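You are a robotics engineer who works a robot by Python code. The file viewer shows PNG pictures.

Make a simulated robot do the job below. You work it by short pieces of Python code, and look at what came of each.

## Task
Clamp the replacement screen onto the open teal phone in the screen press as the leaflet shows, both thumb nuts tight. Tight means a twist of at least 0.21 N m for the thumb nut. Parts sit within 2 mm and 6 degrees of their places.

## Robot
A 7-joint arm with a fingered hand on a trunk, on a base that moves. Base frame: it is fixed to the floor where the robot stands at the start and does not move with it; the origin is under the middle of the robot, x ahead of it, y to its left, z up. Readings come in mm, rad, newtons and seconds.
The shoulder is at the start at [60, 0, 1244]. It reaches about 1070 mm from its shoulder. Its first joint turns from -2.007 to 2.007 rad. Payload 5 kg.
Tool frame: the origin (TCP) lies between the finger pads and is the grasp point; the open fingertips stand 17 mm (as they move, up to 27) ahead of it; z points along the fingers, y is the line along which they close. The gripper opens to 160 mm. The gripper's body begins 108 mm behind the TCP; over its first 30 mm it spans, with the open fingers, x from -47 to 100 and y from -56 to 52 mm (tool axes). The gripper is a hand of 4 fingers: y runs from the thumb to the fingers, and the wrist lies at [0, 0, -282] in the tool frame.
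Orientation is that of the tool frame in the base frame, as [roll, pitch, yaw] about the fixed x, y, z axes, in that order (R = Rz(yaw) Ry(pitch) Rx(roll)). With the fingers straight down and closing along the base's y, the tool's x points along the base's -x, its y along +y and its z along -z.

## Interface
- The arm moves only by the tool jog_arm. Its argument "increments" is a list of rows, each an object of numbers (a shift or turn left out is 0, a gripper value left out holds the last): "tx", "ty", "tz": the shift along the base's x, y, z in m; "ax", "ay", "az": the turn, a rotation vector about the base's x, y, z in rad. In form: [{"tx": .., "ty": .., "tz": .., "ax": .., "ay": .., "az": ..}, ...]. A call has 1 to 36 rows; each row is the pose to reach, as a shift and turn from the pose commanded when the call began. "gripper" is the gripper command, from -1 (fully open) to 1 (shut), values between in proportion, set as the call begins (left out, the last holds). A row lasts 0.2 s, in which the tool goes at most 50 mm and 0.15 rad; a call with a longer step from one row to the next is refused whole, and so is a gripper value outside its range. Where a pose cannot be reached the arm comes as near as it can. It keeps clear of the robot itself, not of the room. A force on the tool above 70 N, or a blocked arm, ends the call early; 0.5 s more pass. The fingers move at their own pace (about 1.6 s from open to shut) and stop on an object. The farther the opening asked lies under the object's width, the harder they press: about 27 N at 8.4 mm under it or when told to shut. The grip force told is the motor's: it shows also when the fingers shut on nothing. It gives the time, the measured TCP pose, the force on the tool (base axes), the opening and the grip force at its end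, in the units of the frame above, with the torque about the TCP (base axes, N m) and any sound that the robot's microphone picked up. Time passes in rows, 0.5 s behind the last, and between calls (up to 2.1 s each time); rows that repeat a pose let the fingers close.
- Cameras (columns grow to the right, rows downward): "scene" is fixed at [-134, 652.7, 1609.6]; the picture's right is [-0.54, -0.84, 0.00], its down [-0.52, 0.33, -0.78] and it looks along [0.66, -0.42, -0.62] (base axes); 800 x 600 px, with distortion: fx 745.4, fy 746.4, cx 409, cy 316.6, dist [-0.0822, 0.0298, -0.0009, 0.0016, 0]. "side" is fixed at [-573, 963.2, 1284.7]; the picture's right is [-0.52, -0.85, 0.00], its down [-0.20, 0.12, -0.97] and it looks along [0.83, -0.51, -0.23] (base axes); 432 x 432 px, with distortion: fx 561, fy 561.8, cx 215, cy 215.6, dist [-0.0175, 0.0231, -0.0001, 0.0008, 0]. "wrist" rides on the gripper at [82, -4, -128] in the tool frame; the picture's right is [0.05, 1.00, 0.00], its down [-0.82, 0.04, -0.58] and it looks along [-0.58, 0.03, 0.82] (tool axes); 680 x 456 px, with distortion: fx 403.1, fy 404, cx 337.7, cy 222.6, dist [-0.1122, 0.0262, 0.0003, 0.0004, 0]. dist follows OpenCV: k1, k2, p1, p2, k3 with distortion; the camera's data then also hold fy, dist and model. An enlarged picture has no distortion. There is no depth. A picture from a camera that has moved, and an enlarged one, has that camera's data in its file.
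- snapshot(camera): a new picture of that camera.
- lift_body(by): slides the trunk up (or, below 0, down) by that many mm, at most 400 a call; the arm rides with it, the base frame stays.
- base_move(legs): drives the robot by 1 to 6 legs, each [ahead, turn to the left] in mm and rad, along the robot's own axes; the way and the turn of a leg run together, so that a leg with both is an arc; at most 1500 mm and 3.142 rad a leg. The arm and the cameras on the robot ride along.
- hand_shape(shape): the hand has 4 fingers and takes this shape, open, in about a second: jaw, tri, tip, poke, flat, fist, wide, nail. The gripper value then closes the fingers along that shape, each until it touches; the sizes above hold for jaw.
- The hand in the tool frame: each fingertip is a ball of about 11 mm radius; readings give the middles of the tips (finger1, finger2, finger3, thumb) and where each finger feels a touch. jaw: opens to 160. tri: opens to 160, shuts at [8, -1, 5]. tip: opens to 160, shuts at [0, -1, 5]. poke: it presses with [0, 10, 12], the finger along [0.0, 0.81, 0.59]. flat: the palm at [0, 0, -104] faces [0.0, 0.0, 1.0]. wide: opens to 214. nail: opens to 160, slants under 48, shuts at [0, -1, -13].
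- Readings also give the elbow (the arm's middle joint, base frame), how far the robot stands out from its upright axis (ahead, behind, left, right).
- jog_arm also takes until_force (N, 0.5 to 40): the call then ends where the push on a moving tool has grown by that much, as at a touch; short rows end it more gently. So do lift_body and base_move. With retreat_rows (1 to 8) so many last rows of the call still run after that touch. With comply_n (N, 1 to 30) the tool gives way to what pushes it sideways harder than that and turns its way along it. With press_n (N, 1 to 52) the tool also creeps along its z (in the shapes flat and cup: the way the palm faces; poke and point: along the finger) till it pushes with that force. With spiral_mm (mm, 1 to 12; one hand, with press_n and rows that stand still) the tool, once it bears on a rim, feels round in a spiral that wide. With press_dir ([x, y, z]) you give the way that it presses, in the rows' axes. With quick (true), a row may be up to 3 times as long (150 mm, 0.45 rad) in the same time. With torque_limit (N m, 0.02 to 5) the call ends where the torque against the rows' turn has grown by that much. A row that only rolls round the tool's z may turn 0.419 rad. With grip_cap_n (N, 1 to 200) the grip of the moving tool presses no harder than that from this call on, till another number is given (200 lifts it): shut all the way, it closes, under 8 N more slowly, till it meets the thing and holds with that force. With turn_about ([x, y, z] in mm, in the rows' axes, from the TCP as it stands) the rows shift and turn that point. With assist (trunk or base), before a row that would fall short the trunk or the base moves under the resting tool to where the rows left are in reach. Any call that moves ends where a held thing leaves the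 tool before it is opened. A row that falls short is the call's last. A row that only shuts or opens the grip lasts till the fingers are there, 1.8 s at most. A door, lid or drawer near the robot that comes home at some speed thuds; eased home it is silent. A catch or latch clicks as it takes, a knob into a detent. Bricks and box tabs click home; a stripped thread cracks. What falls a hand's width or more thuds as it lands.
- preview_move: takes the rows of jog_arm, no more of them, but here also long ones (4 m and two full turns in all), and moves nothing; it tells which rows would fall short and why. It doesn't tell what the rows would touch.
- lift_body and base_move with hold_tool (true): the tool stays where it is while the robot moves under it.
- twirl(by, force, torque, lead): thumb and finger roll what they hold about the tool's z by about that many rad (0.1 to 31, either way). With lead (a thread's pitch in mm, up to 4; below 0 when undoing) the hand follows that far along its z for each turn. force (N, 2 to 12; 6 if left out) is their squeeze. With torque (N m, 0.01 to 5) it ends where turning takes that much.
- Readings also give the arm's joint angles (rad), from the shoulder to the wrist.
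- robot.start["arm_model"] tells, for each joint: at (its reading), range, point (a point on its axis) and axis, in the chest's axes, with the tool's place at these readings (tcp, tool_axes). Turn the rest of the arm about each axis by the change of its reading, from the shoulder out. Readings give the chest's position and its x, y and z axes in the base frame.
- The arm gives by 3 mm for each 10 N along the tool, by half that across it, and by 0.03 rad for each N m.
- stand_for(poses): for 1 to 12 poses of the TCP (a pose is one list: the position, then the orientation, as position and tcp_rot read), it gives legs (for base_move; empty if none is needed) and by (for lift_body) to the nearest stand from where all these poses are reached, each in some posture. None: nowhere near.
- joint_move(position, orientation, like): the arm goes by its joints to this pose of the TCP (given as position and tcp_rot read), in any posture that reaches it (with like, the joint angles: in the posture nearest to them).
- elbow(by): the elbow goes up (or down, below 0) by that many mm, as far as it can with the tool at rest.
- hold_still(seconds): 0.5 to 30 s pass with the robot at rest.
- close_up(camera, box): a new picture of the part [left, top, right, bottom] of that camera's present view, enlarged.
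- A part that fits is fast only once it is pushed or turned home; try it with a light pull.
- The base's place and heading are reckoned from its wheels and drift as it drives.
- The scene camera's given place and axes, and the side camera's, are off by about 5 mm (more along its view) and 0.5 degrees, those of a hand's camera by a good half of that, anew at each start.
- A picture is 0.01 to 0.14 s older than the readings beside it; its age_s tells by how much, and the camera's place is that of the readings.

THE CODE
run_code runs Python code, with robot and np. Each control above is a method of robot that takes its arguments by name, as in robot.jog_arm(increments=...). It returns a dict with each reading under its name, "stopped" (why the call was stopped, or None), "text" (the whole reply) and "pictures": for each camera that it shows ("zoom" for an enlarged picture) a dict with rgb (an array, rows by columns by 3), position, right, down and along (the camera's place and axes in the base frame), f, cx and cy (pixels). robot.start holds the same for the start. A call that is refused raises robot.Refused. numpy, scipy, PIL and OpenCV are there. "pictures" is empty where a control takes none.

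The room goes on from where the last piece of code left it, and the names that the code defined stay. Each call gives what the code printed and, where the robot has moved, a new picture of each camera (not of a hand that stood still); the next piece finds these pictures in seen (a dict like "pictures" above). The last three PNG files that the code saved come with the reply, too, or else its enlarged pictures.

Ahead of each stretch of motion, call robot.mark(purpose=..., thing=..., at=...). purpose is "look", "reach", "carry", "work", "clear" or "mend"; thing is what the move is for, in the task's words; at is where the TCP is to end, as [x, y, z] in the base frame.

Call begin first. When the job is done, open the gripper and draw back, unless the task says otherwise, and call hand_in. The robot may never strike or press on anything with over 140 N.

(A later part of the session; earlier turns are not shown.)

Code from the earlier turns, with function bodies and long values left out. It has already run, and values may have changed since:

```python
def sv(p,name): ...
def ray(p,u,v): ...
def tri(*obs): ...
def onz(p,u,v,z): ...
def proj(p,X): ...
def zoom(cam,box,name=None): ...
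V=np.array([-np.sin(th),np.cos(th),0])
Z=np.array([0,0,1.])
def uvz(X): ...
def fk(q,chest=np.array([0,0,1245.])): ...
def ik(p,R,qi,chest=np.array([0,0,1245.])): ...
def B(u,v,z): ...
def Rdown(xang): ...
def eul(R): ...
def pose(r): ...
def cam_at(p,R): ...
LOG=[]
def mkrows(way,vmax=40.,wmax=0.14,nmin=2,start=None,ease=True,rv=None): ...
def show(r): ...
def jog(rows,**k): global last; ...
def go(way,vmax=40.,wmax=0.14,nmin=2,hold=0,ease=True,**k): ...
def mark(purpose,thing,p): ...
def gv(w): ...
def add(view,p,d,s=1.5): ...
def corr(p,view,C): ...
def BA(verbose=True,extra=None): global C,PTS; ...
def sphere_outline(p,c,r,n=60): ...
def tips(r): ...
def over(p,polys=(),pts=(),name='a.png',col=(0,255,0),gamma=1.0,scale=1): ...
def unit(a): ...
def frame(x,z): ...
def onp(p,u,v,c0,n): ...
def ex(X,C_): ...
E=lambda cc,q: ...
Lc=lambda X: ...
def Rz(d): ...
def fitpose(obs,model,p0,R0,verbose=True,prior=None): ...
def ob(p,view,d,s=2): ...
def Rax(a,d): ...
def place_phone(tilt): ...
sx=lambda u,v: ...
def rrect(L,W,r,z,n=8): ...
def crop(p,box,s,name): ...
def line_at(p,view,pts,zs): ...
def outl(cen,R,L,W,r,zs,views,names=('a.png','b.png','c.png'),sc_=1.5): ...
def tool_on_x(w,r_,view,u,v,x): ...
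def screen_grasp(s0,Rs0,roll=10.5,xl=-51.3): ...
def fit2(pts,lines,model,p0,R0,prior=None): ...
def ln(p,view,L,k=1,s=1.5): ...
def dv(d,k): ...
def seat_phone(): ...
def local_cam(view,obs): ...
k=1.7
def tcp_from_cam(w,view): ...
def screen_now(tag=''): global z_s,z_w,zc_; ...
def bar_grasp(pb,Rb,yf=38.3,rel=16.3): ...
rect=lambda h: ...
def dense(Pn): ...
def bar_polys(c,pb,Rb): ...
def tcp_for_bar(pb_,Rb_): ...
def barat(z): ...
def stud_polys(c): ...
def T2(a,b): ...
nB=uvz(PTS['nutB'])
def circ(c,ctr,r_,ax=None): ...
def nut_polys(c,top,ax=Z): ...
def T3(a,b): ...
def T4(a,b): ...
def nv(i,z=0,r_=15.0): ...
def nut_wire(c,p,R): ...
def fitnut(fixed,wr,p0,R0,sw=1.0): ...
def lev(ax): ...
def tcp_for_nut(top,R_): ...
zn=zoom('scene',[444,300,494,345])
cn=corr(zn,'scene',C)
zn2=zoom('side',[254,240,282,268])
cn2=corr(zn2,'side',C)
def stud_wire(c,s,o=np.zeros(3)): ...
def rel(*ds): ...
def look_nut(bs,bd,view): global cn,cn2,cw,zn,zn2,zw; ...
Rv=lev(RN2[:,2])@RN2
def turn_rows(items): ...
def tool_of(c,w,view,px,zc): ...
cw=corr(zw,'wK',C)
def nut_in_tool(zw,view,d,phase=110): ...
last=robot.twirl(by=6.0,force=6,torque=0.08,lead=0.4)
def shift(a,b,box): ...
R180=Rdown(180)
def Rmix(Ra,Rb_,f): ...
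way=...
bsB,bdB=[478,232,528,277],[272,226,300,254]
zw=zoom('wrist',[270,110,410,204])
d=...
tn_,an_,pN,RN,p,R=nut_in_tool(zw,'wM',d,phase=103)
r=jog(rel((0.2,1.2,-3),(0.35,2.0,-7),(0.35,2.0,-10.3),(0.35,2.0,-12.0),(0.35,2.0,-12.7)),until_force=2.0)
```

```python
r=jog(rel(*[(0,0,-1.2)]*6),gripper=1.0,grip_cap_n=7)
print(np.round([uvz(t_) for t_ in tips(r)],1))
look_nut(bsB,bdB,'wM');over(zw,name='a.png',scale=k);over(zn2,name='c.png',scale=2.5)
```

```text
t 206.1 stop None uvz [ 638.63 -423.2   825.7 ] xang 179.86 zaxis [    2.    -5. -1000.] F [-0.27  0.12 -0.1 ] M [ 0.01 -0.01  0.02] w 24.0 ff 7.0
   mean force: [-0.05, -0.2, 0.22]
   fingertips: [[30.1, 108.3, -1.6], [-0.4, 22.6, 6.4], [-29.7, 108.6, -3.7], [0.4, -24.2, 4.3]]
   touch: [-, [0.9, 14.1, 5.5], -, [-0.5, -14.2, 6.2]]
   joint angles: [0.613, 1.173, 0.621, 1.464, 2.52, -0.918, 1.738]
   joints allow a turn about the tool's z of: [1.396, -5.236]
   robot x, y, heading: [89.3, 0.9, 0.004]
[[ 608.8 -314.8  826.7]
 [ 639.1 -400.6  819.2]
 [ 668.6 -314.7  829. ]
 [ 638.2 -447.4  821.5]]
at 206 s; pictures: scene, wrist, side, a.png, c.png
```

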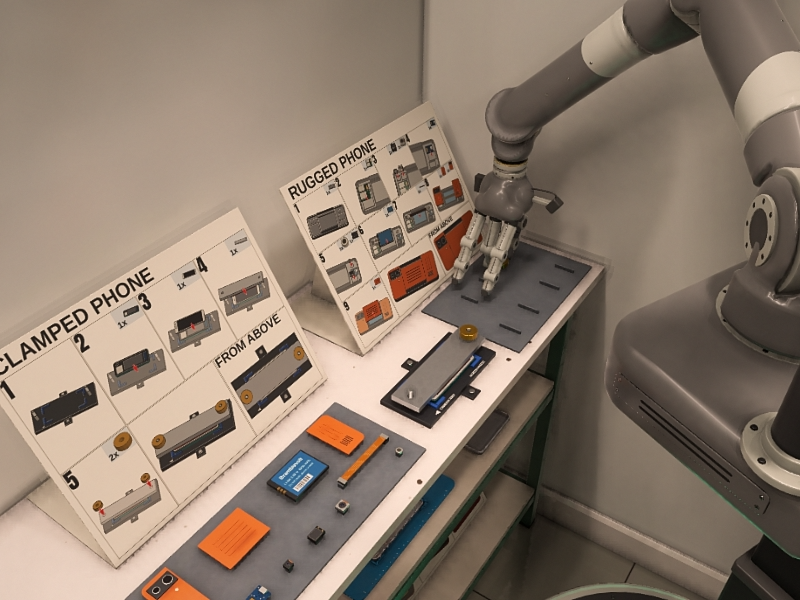

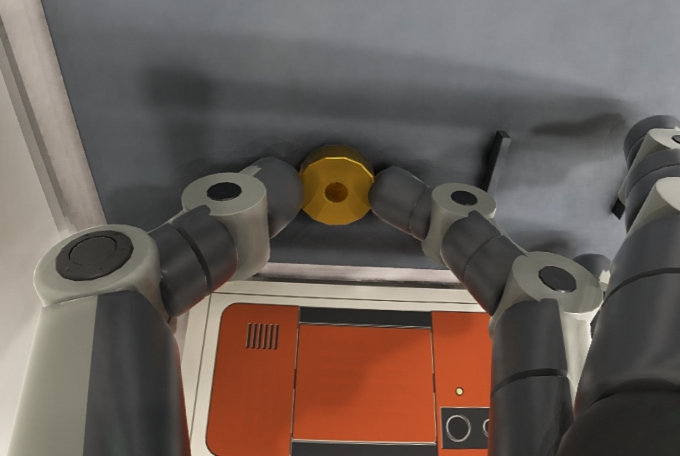

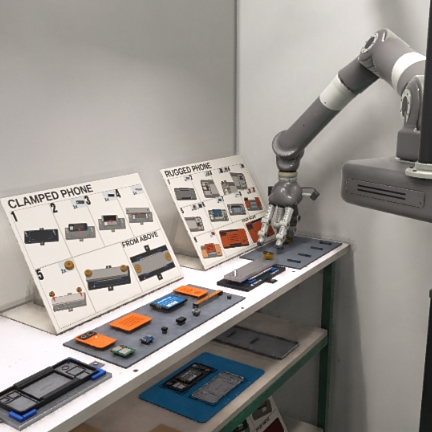

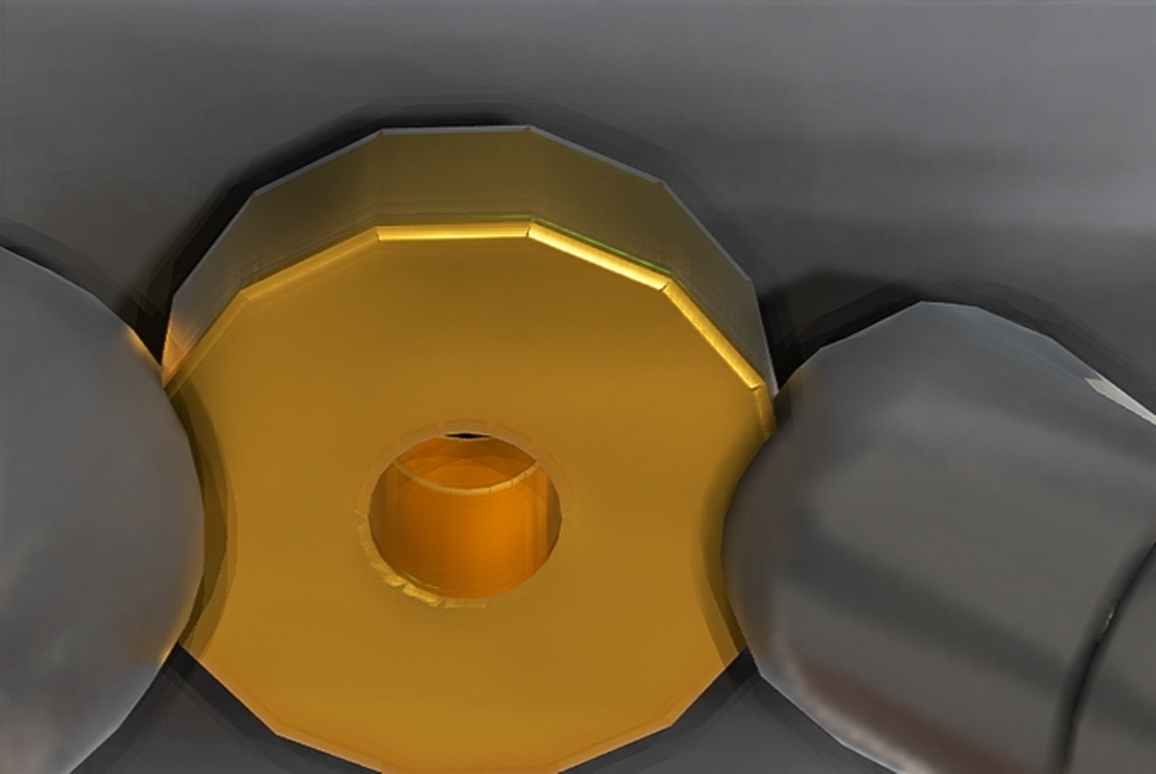

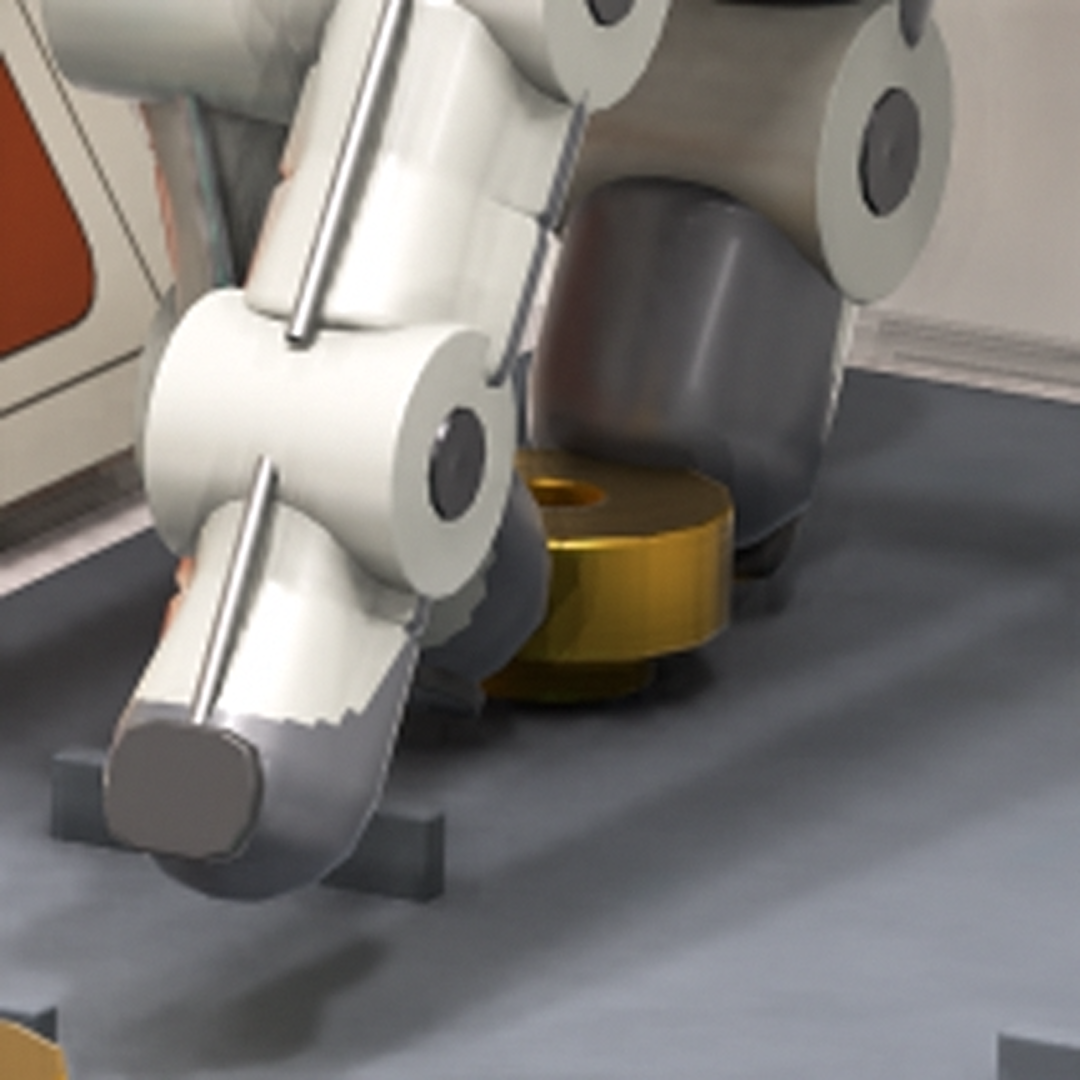

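```python
d={'v0':(377,225),'v1':(532,220),'v2':(670,281),'v3':(763,385),'v6':(672,727),'v9':(277,734),'v13':(240,289),'b0':(381,130),'b1':(529,126),'b2':(663,182),'b13':(254,192),'c':(466,516)}
tn,an_,pN,RN,p_,R_=nut_in_tool(zw,'wM',d,phase=103);print(tn,an_*1000)
p,R=pose(last);sL=PTS['studL']
Rm90=Rdown(-90)
way=[(p+Z*14,R),(B(634,-412,868),Rmix(R,Rm90,0.08)),(B(610,-300,892),Rmix(R,Rm90,0.4)),(B(578,-70,894),Rmix(R,Rm90,0.95)),tcp_for_nut(sL+Z*30-V*4,Rm90),tcp_for_nut(sL+Z*20.5,Rm90)]
rows=mkrows(way,30,0.11,2);print(len(rows),robot.preview_move(increments=rows)['text'])
mark('carry','second thumb nut',sL+Z*8)
r=jog(rows+[rows[-1]]*2)
bsL,bdL=[386,362,436,407],[222,254,250,282]
look_nut(bsL,bdL,'wN')
over(zw,name='a.png',scale=k)
over(zn,stud_wire(cn,sL),name='b.png',scale=1.5);over(zn2,stud_wire(cn2,sL),name='c.png',scale=2.5)
```

```text
res [-0.9 -0.1 -0.4  0.4  0.7 -1.   1.2 -0.9 -0.5 -1.  -0.4 -0.6 -0.2 -0.   0.5  0.5  0.5  0.6  0.4  0.4 -0.2  0.5 -0.6  1.4]
[0.32 0.32 3.77] [  -2.68  -11.4  -999.93]
18 every row is in reach
fingertips at the last pose, as now bent (base frame): [[442.0, 153.0, 874.0], [507.0, 215.0, 866.0], [416.0, 207.0, 875.0], [549.0, 235.0, 868.0]]
t 210.2 stop None uvz [573.31 -12.1  872.9 ] xang -89.67 zaxis [   -4.     4. -1000.] F [-0.74  0.55  0.2 ] M [ 0.01 -0.02  0.01] w 23.9 ff 7.3
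   mean force: [-0.06, 0.25, -1.2]
   fingertips: [[29.7, 96.2, 4.2], [-0.4, 22.6, 6.4], [-29.7, 93.7, 4.7], [0.4, -24.2, 4.3]]
   touch: [-, [1.5, 13.2, 6.4], -, [-1.1, -14.0, 5.8]]
   joint angles: [0.269, 1.026, 0.925, 2.126, 2.056, -0.906, 1.379]
   joints allow a turn about the tool's z of: [2.443, -4.712]
   robot x, y, heading: [89.3, 0.9, 0.004]
at 210 s; pictures: scene, wrist, side, a.png, b.png, c.png
```

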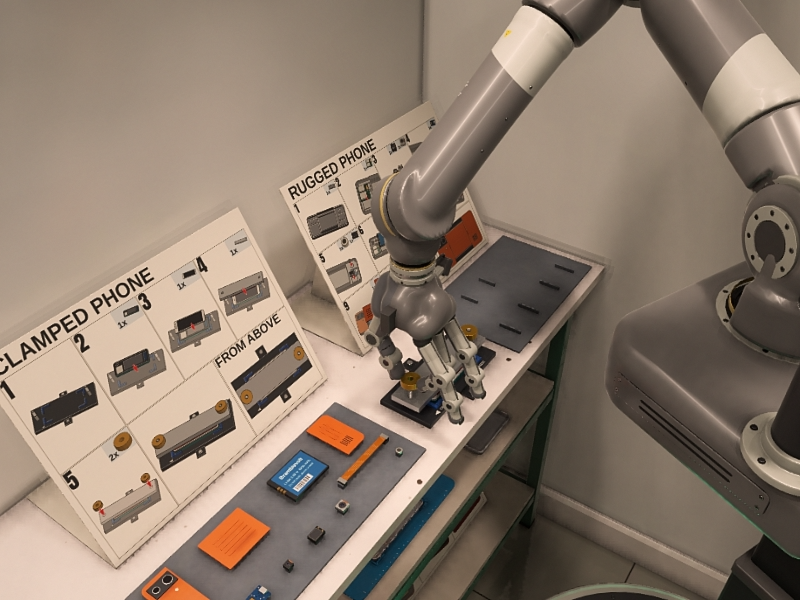

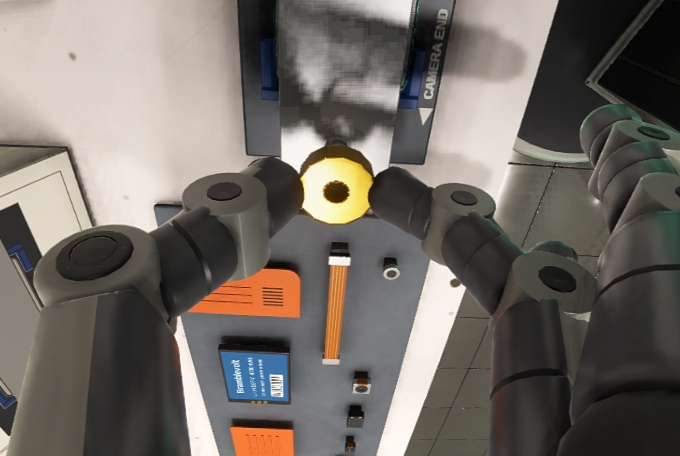

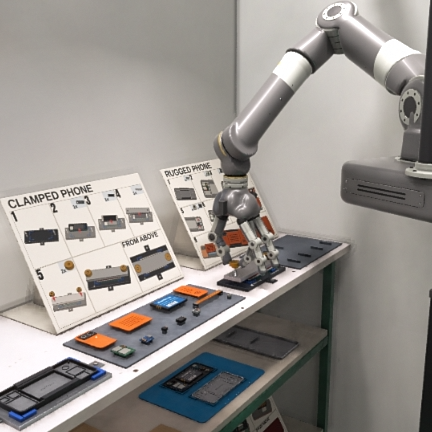

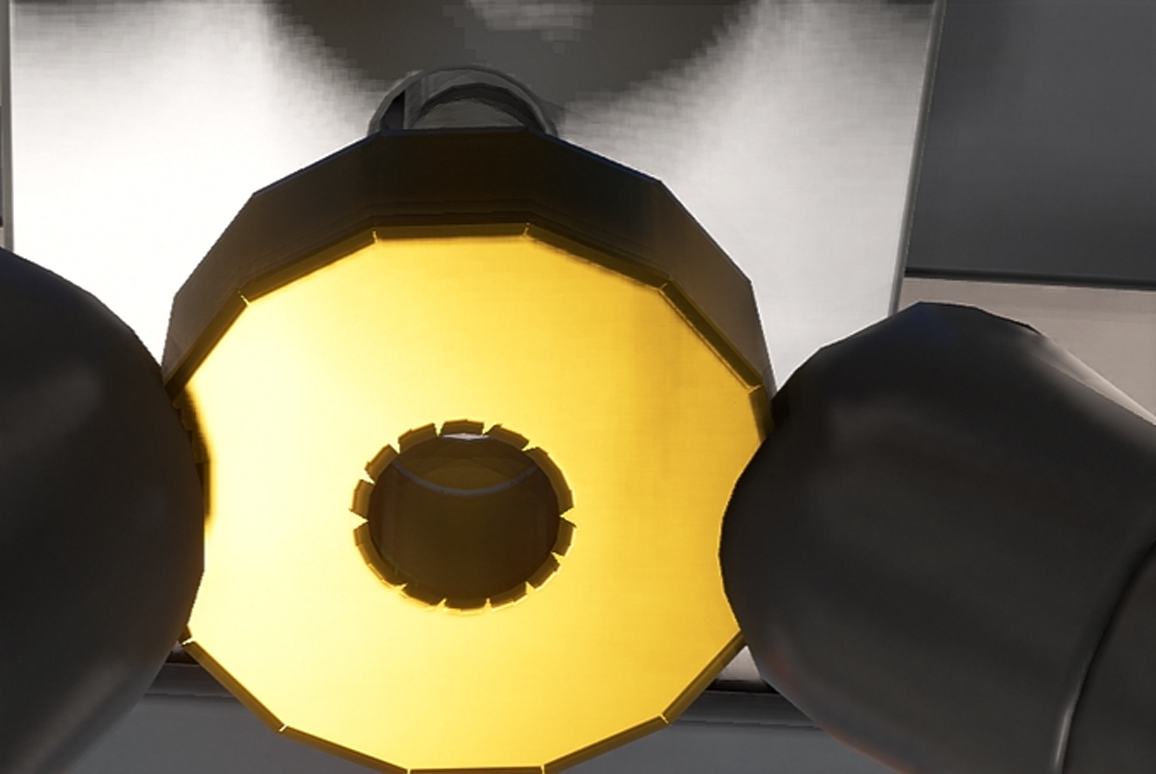

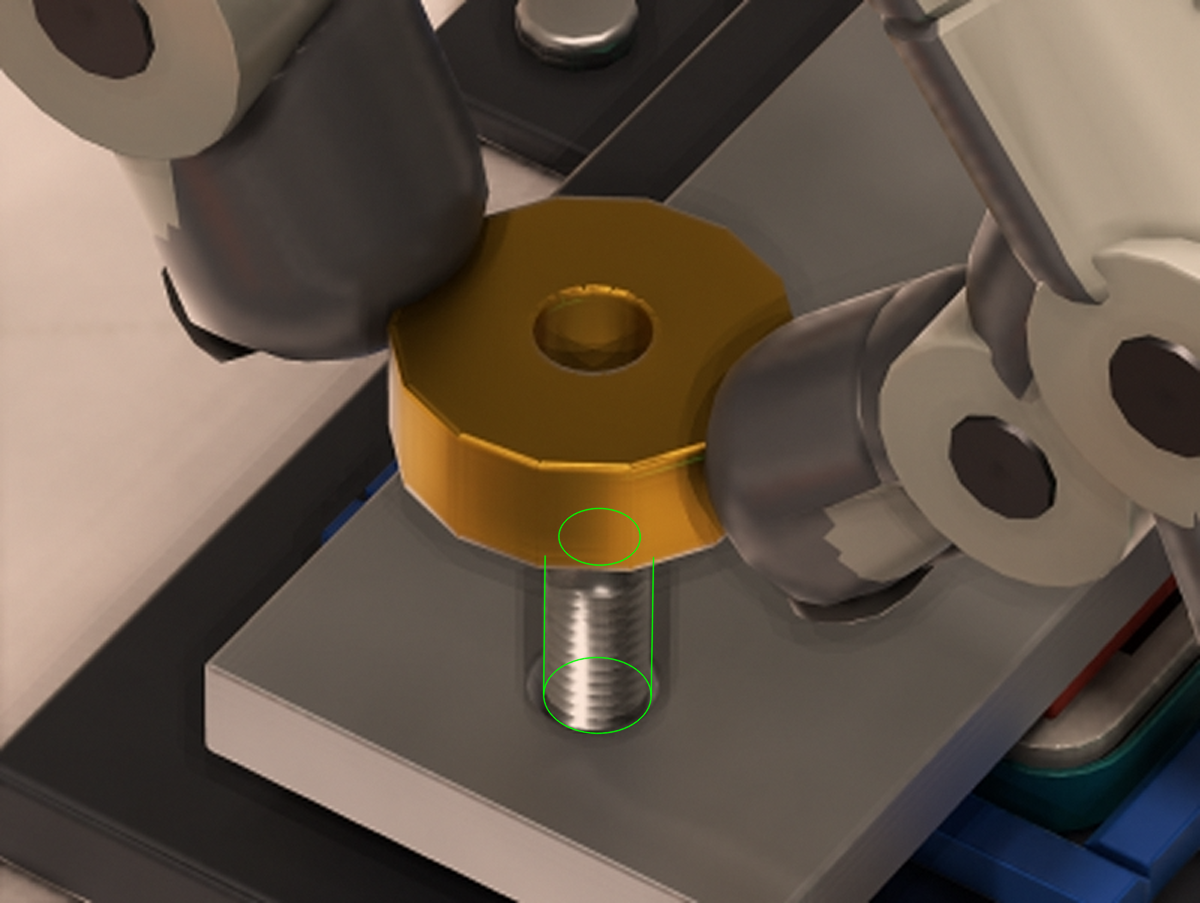

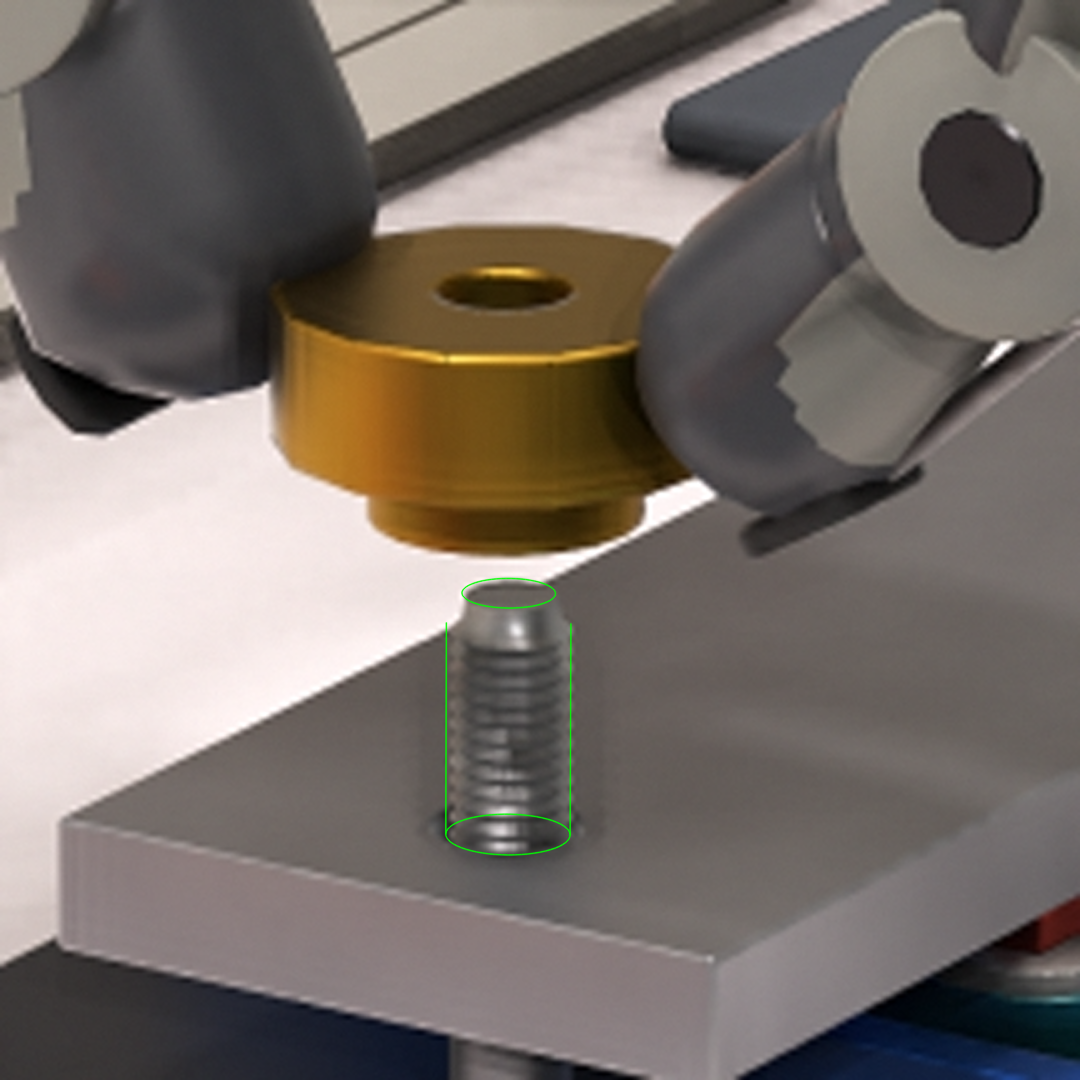

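```python
wr=ob(zw,'wN',dv({'v0':(372,226),'v1':(528,222),'v2':(668,281),'v3':(761,385),'v6':(668,726),'v9':(278,733),'v13':(240,290),'b0':(380,130),'b1':(528,127),'b2':(662,182),'b13':(253,193),'c':(464,517)},k),2)
fx=ob(zn,'scene',dv({'c':(594,331)},1.5),1.5)+ob(zn2,'side',dv({'c':(505,290)},2.5),1.5)
p,R=tcp_from_cam(zw,'wN');a=np.radians(13)
pN2,RN2,off=fitnut(fx,wr,sL+Z*20,frame(R[:,0]*np.cos(a)-R[:,1]*np.sin(a),Z),sw=3)
print(uvz(pN2),uvz(RN2[:,2]*1000),uvz(off),'bottom-stud',uvz(pN2-15*RN2[:,2]-sL))
over(zw,nut_wire(cw,pN2+off,RN2)[:2]+stud_wire(cw,sL,off),name='a.png',scale=k,gamma=0.6)
over(zn2,nut_wire(cn2,pN2,RN2)+stud_wire(cn2,sL),name='c.png',scale=2.5)
```

```text
res [ 0.7  0.1 -1.  -0.1  0.  -0.  -0.1  0.   0.2 -0.4  0.7 -0.5  0.4 -0.8 -0.7 -0.6 -0.7 -0.1  0.3  0.6  0.2  0.3  0.1  0.4  0.   0.2 -0.4  0.7 -0.1
 -0.1  0.2]
[573.22 -13.14 867.15] [ 20.15   2.09 999.79] [-0.43 -0.    0.6 ] bottom-stud [ 0.35 -0.22  5.14]
at 210 s; pictures: a.png, c.png
```

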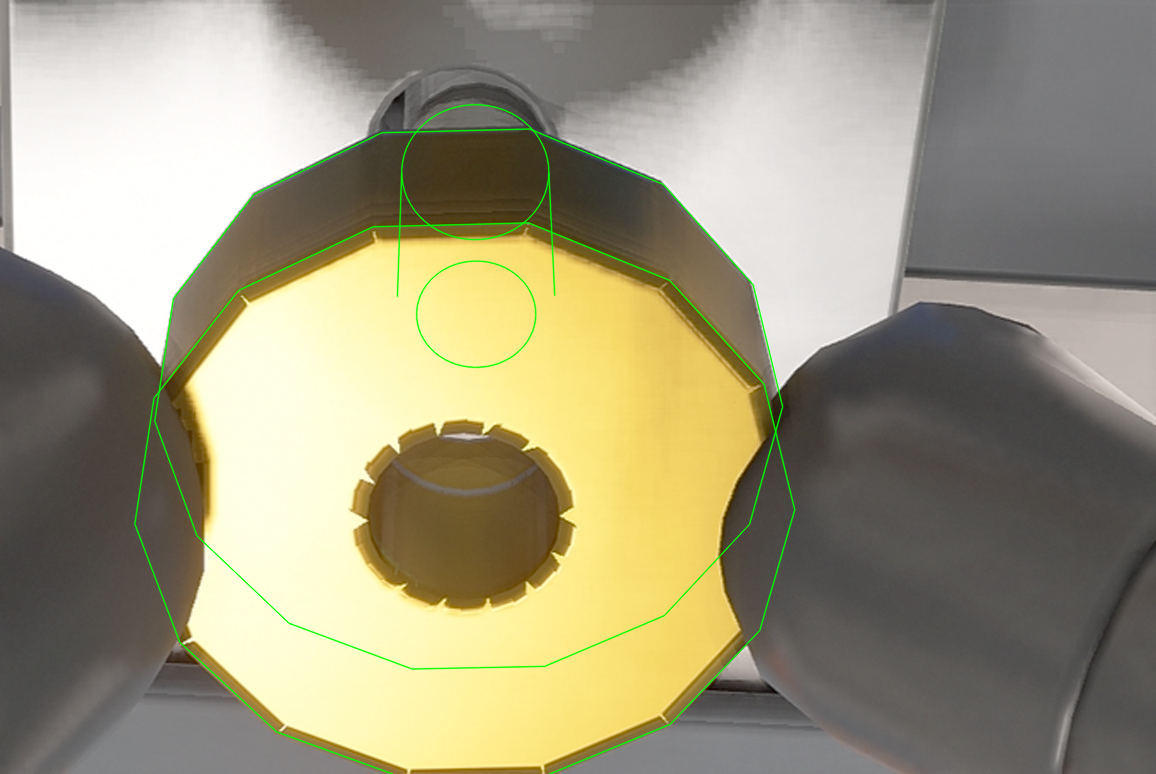

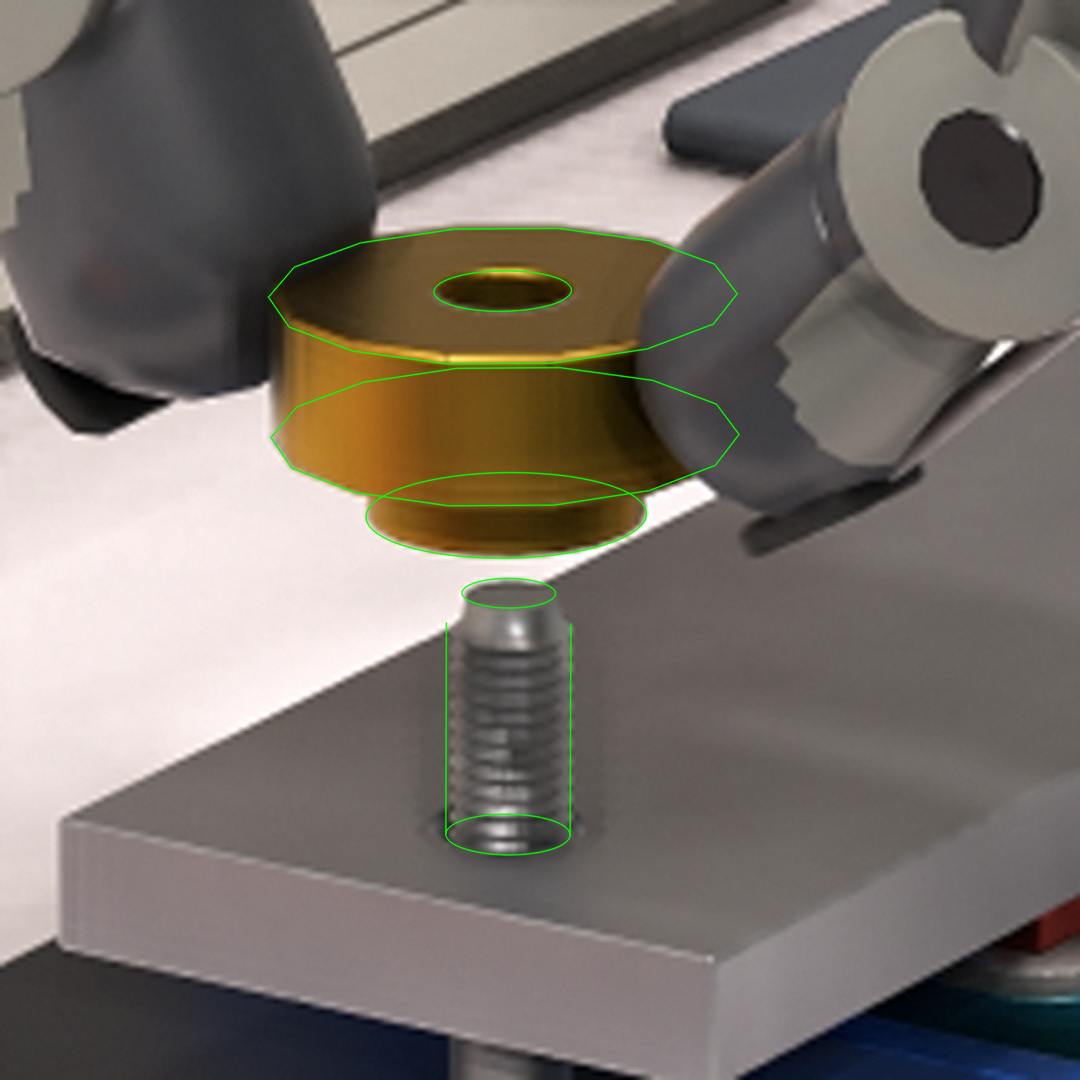

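```python
zs_=[2,3.8,5,6,7,8.5,10.2,12,13.8,15.2,16.4,17.4,18.3,19.0]
r=jog(rel(*[(-0.35,0.15,-z_) for z_ in zs_]),until_force=2.5)
look_nut(bsL,bdL,'wN')
over(zw,name='a.png',scale=k)
over(zn,nut_wire(cn,sL+Z*3.3,Rv),name='b.png',scale=1.5);over(zn2,nut_wire(cn2,sL+Z*3.3,Rv),name='c.png',scale=2.5)
```

```text
t 213.6 stop stopped in row 14: the force on the tool changed by as much as was asked; the commanded pose now lies on the row's line, as far along as the tool got uvz [571.47 -11.81 854.7 ] xang -89.67 zaxis [   -2.     6. -1000.] F [-0.93 -0.35  1.3 ] M [-0.03  0.01  0.01] w 23.9 ff 6.6
   fingertips: [[29.7, 96.2, 4.2], [-0.4, 22.6, 6.4], [-29.7, 93.7, 4.7], [0.4, -24.2, 4.3]]
   touch: [-, [1.4, 13.7, 6.0], -, [-0.8, -14.5, 6.1]]
   joint angles: [0.246, 1.054, 0.89, 2.115, 2.009, -0.881, 1.396]
   joints allow a turn about the tool's z of: [2.443, -4.712]
   robot x, y, heading: [89.3, 0.9, 0.004]
   stopped in row 14: the force on the tool changed by as much as was asked; the commanded pose now lies on the row's line, as far along as the tool got
at 214 s; pictures: scene, wrist, side, a.png, b.png, c.png
```

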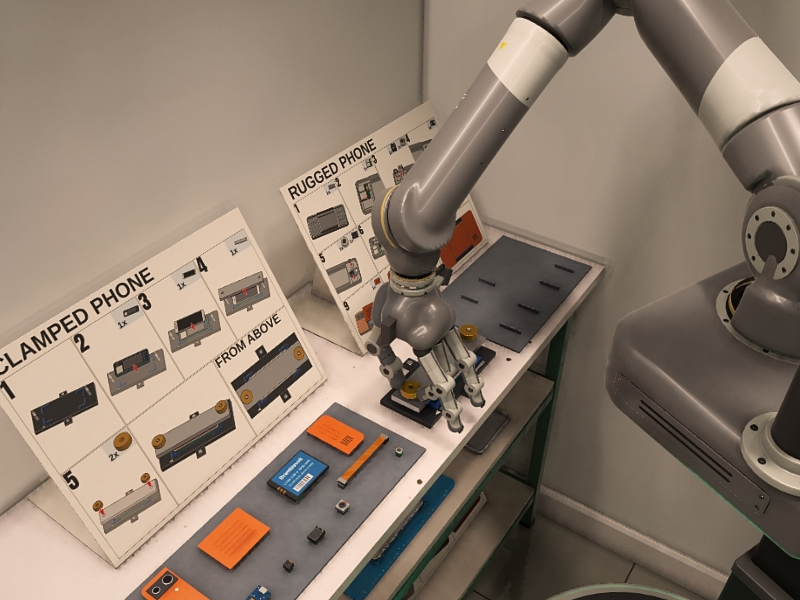

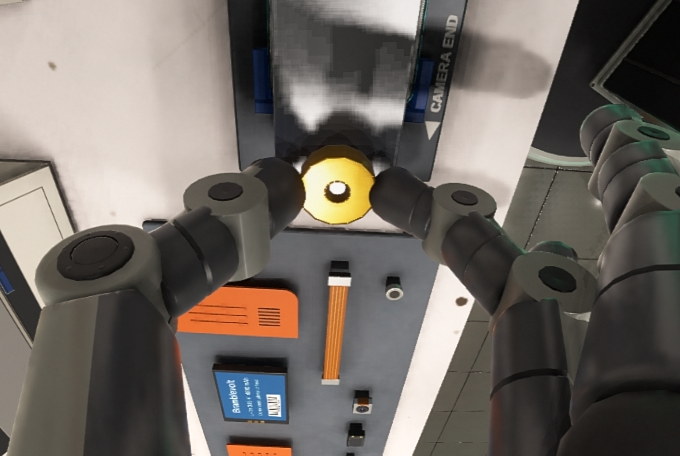

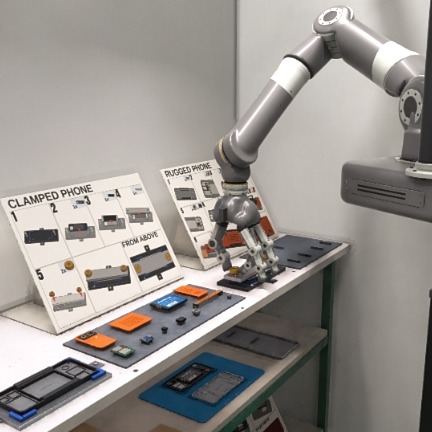

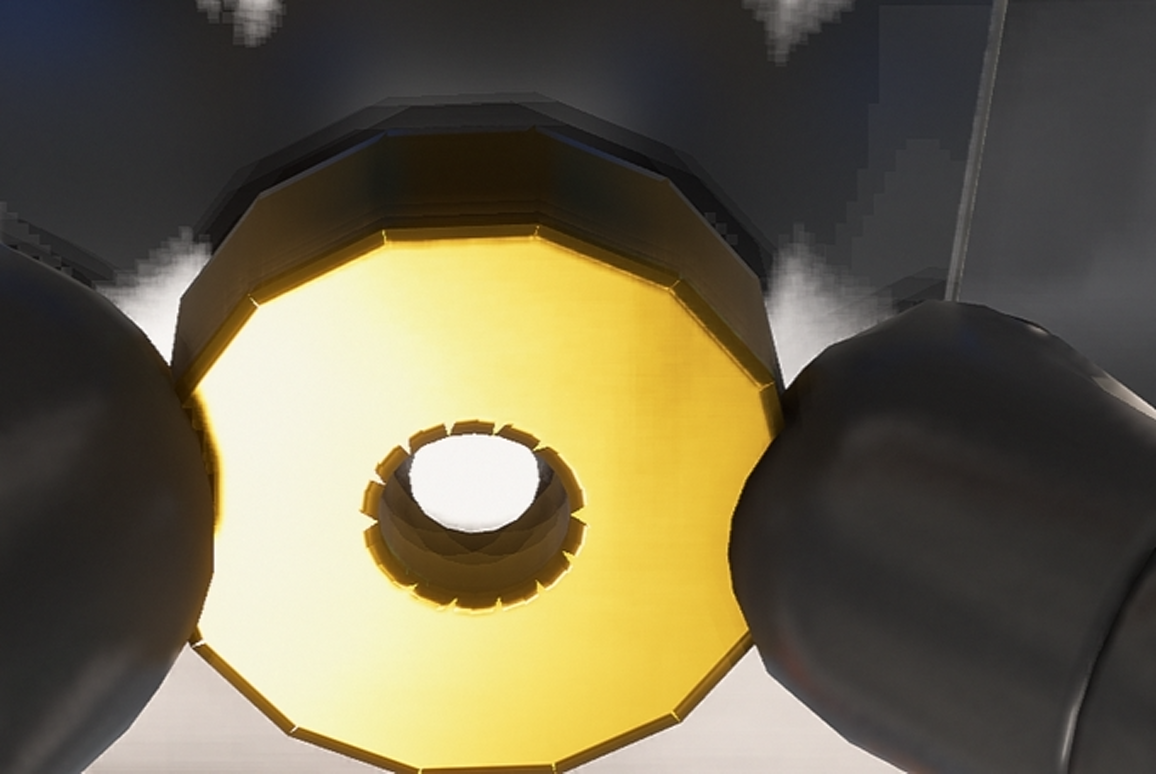

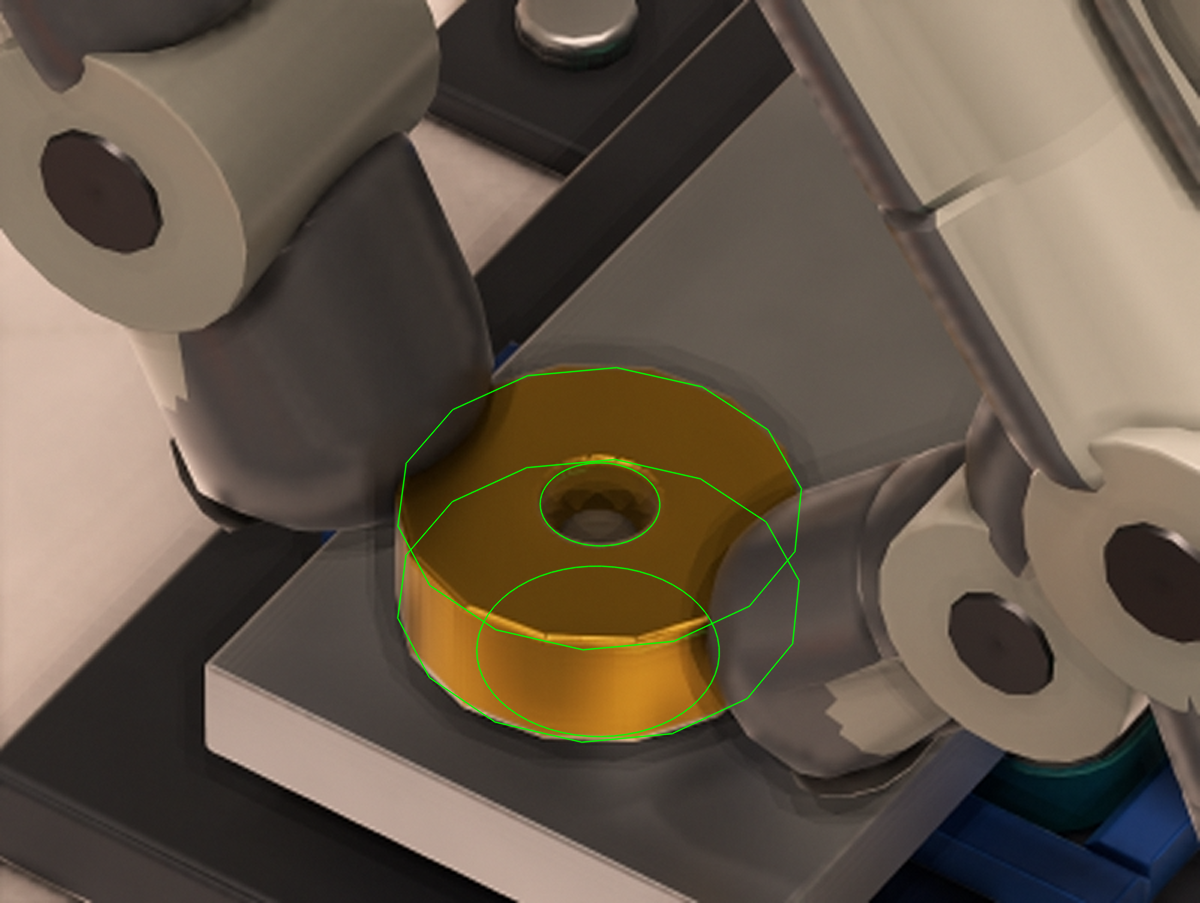

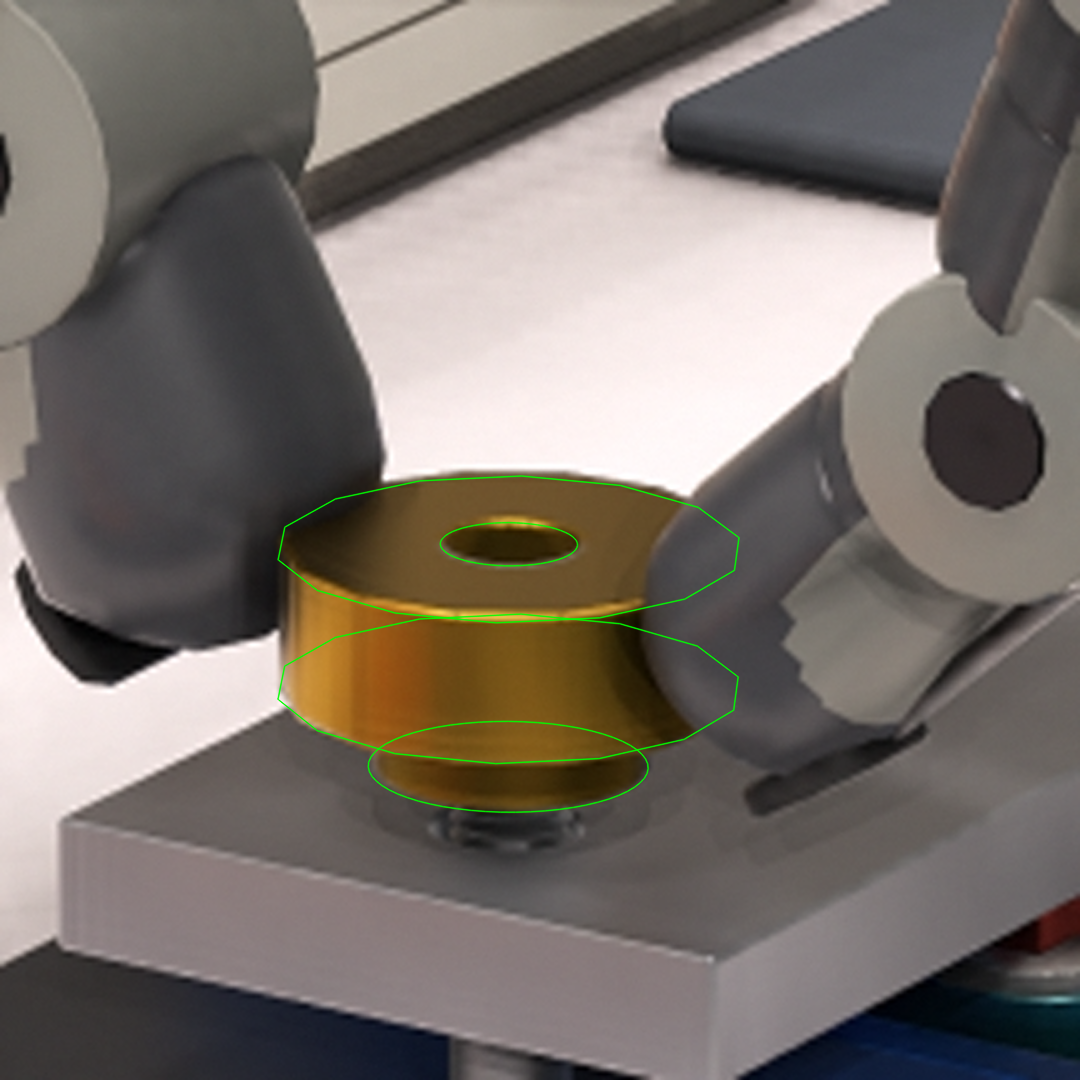

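```python
mark('work','second thumb nut',sL+Z*3)
angs=np.r_[0.06,0.17,np.arange(0.31,2.15,0.14)]
rows=[dict(az=float(-a),tz=float(-a/(2*np.pi)*1.25e-3)) for a in angs]
r=jog(rows,gripper=gv(21.5),grip_cap_n=200,torque_limit=0.12)
look_nut(bsL,bdL,'wO');over(zn2,nut_wire(cn2,sL+Z*3.3,Rv),name='b.png',scale=2.5)
if r['stopped'] is None:
    last=robot.twirl(by=22.0,force=6,torque=0.08,lead=1.15);LOG.append(last);show(last)
    look_nut(bsL,bdL,'wO');over(zn2,nut_wire(cn2,sL+Z*3.3,Rv),name='c.png',scale=2.5)
    over(zw,name='a.png',scale=k)
```

```text
t 217.1 stop None uvz [571.35 -12.09 854.6 ] xang 147.99 zaxis [    0.     1. -1000.] F [ 0.16 -0.62  0.9 ] M [-0.06  0.01  0.05] w 23.5 ff 6.7
   fingertips: [[29.3, 94.7, 5.0], [-0.4, 22.6, 6.4], [-29.7, 93.7, 4.7], [0.4, -24.2, 4.3]]
   touch: [-, [0.6, 14.0, 6.0], -, [0.0, -14.0, 5.2]]
   joint angles: [-0.23, 0.782, 0.337, 2.117, 2.52, -0.414, 2.979]
   joints allow a turn about the tool's z of: [0.349, -6.283]
   robot x, y, heading: [89.4, 0.9, 0.004]
t 286.4 stop None uvz [573.05 -13.41 852.2 ] xang 146.67 zaxis [    5.     1. -1000.] F [-0.34  0.7   0.  ] M [-0.02  0.03  0.02] w 33.8 ff 0.1
   mean force: [-0.04, -0.09, 0.16]
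   fingertips: [[29.8, 118.7, -10.0], [-0.6, 28.0, 5.6], [-30.1, 124.0, -15.1], [0.2, -30.0, 4.0]]
   joint angles: [-0.414, 0.757, 0.134, 2.117, 2.88, -0.326, 2.655]
   robot x, y, heading: [89.3, 0.8, 0.004]
   fingers rolled: 18.85
   strokes: 7
at 286 s; pictures: scene, wrist, side, b.png, c.png, a.png
```

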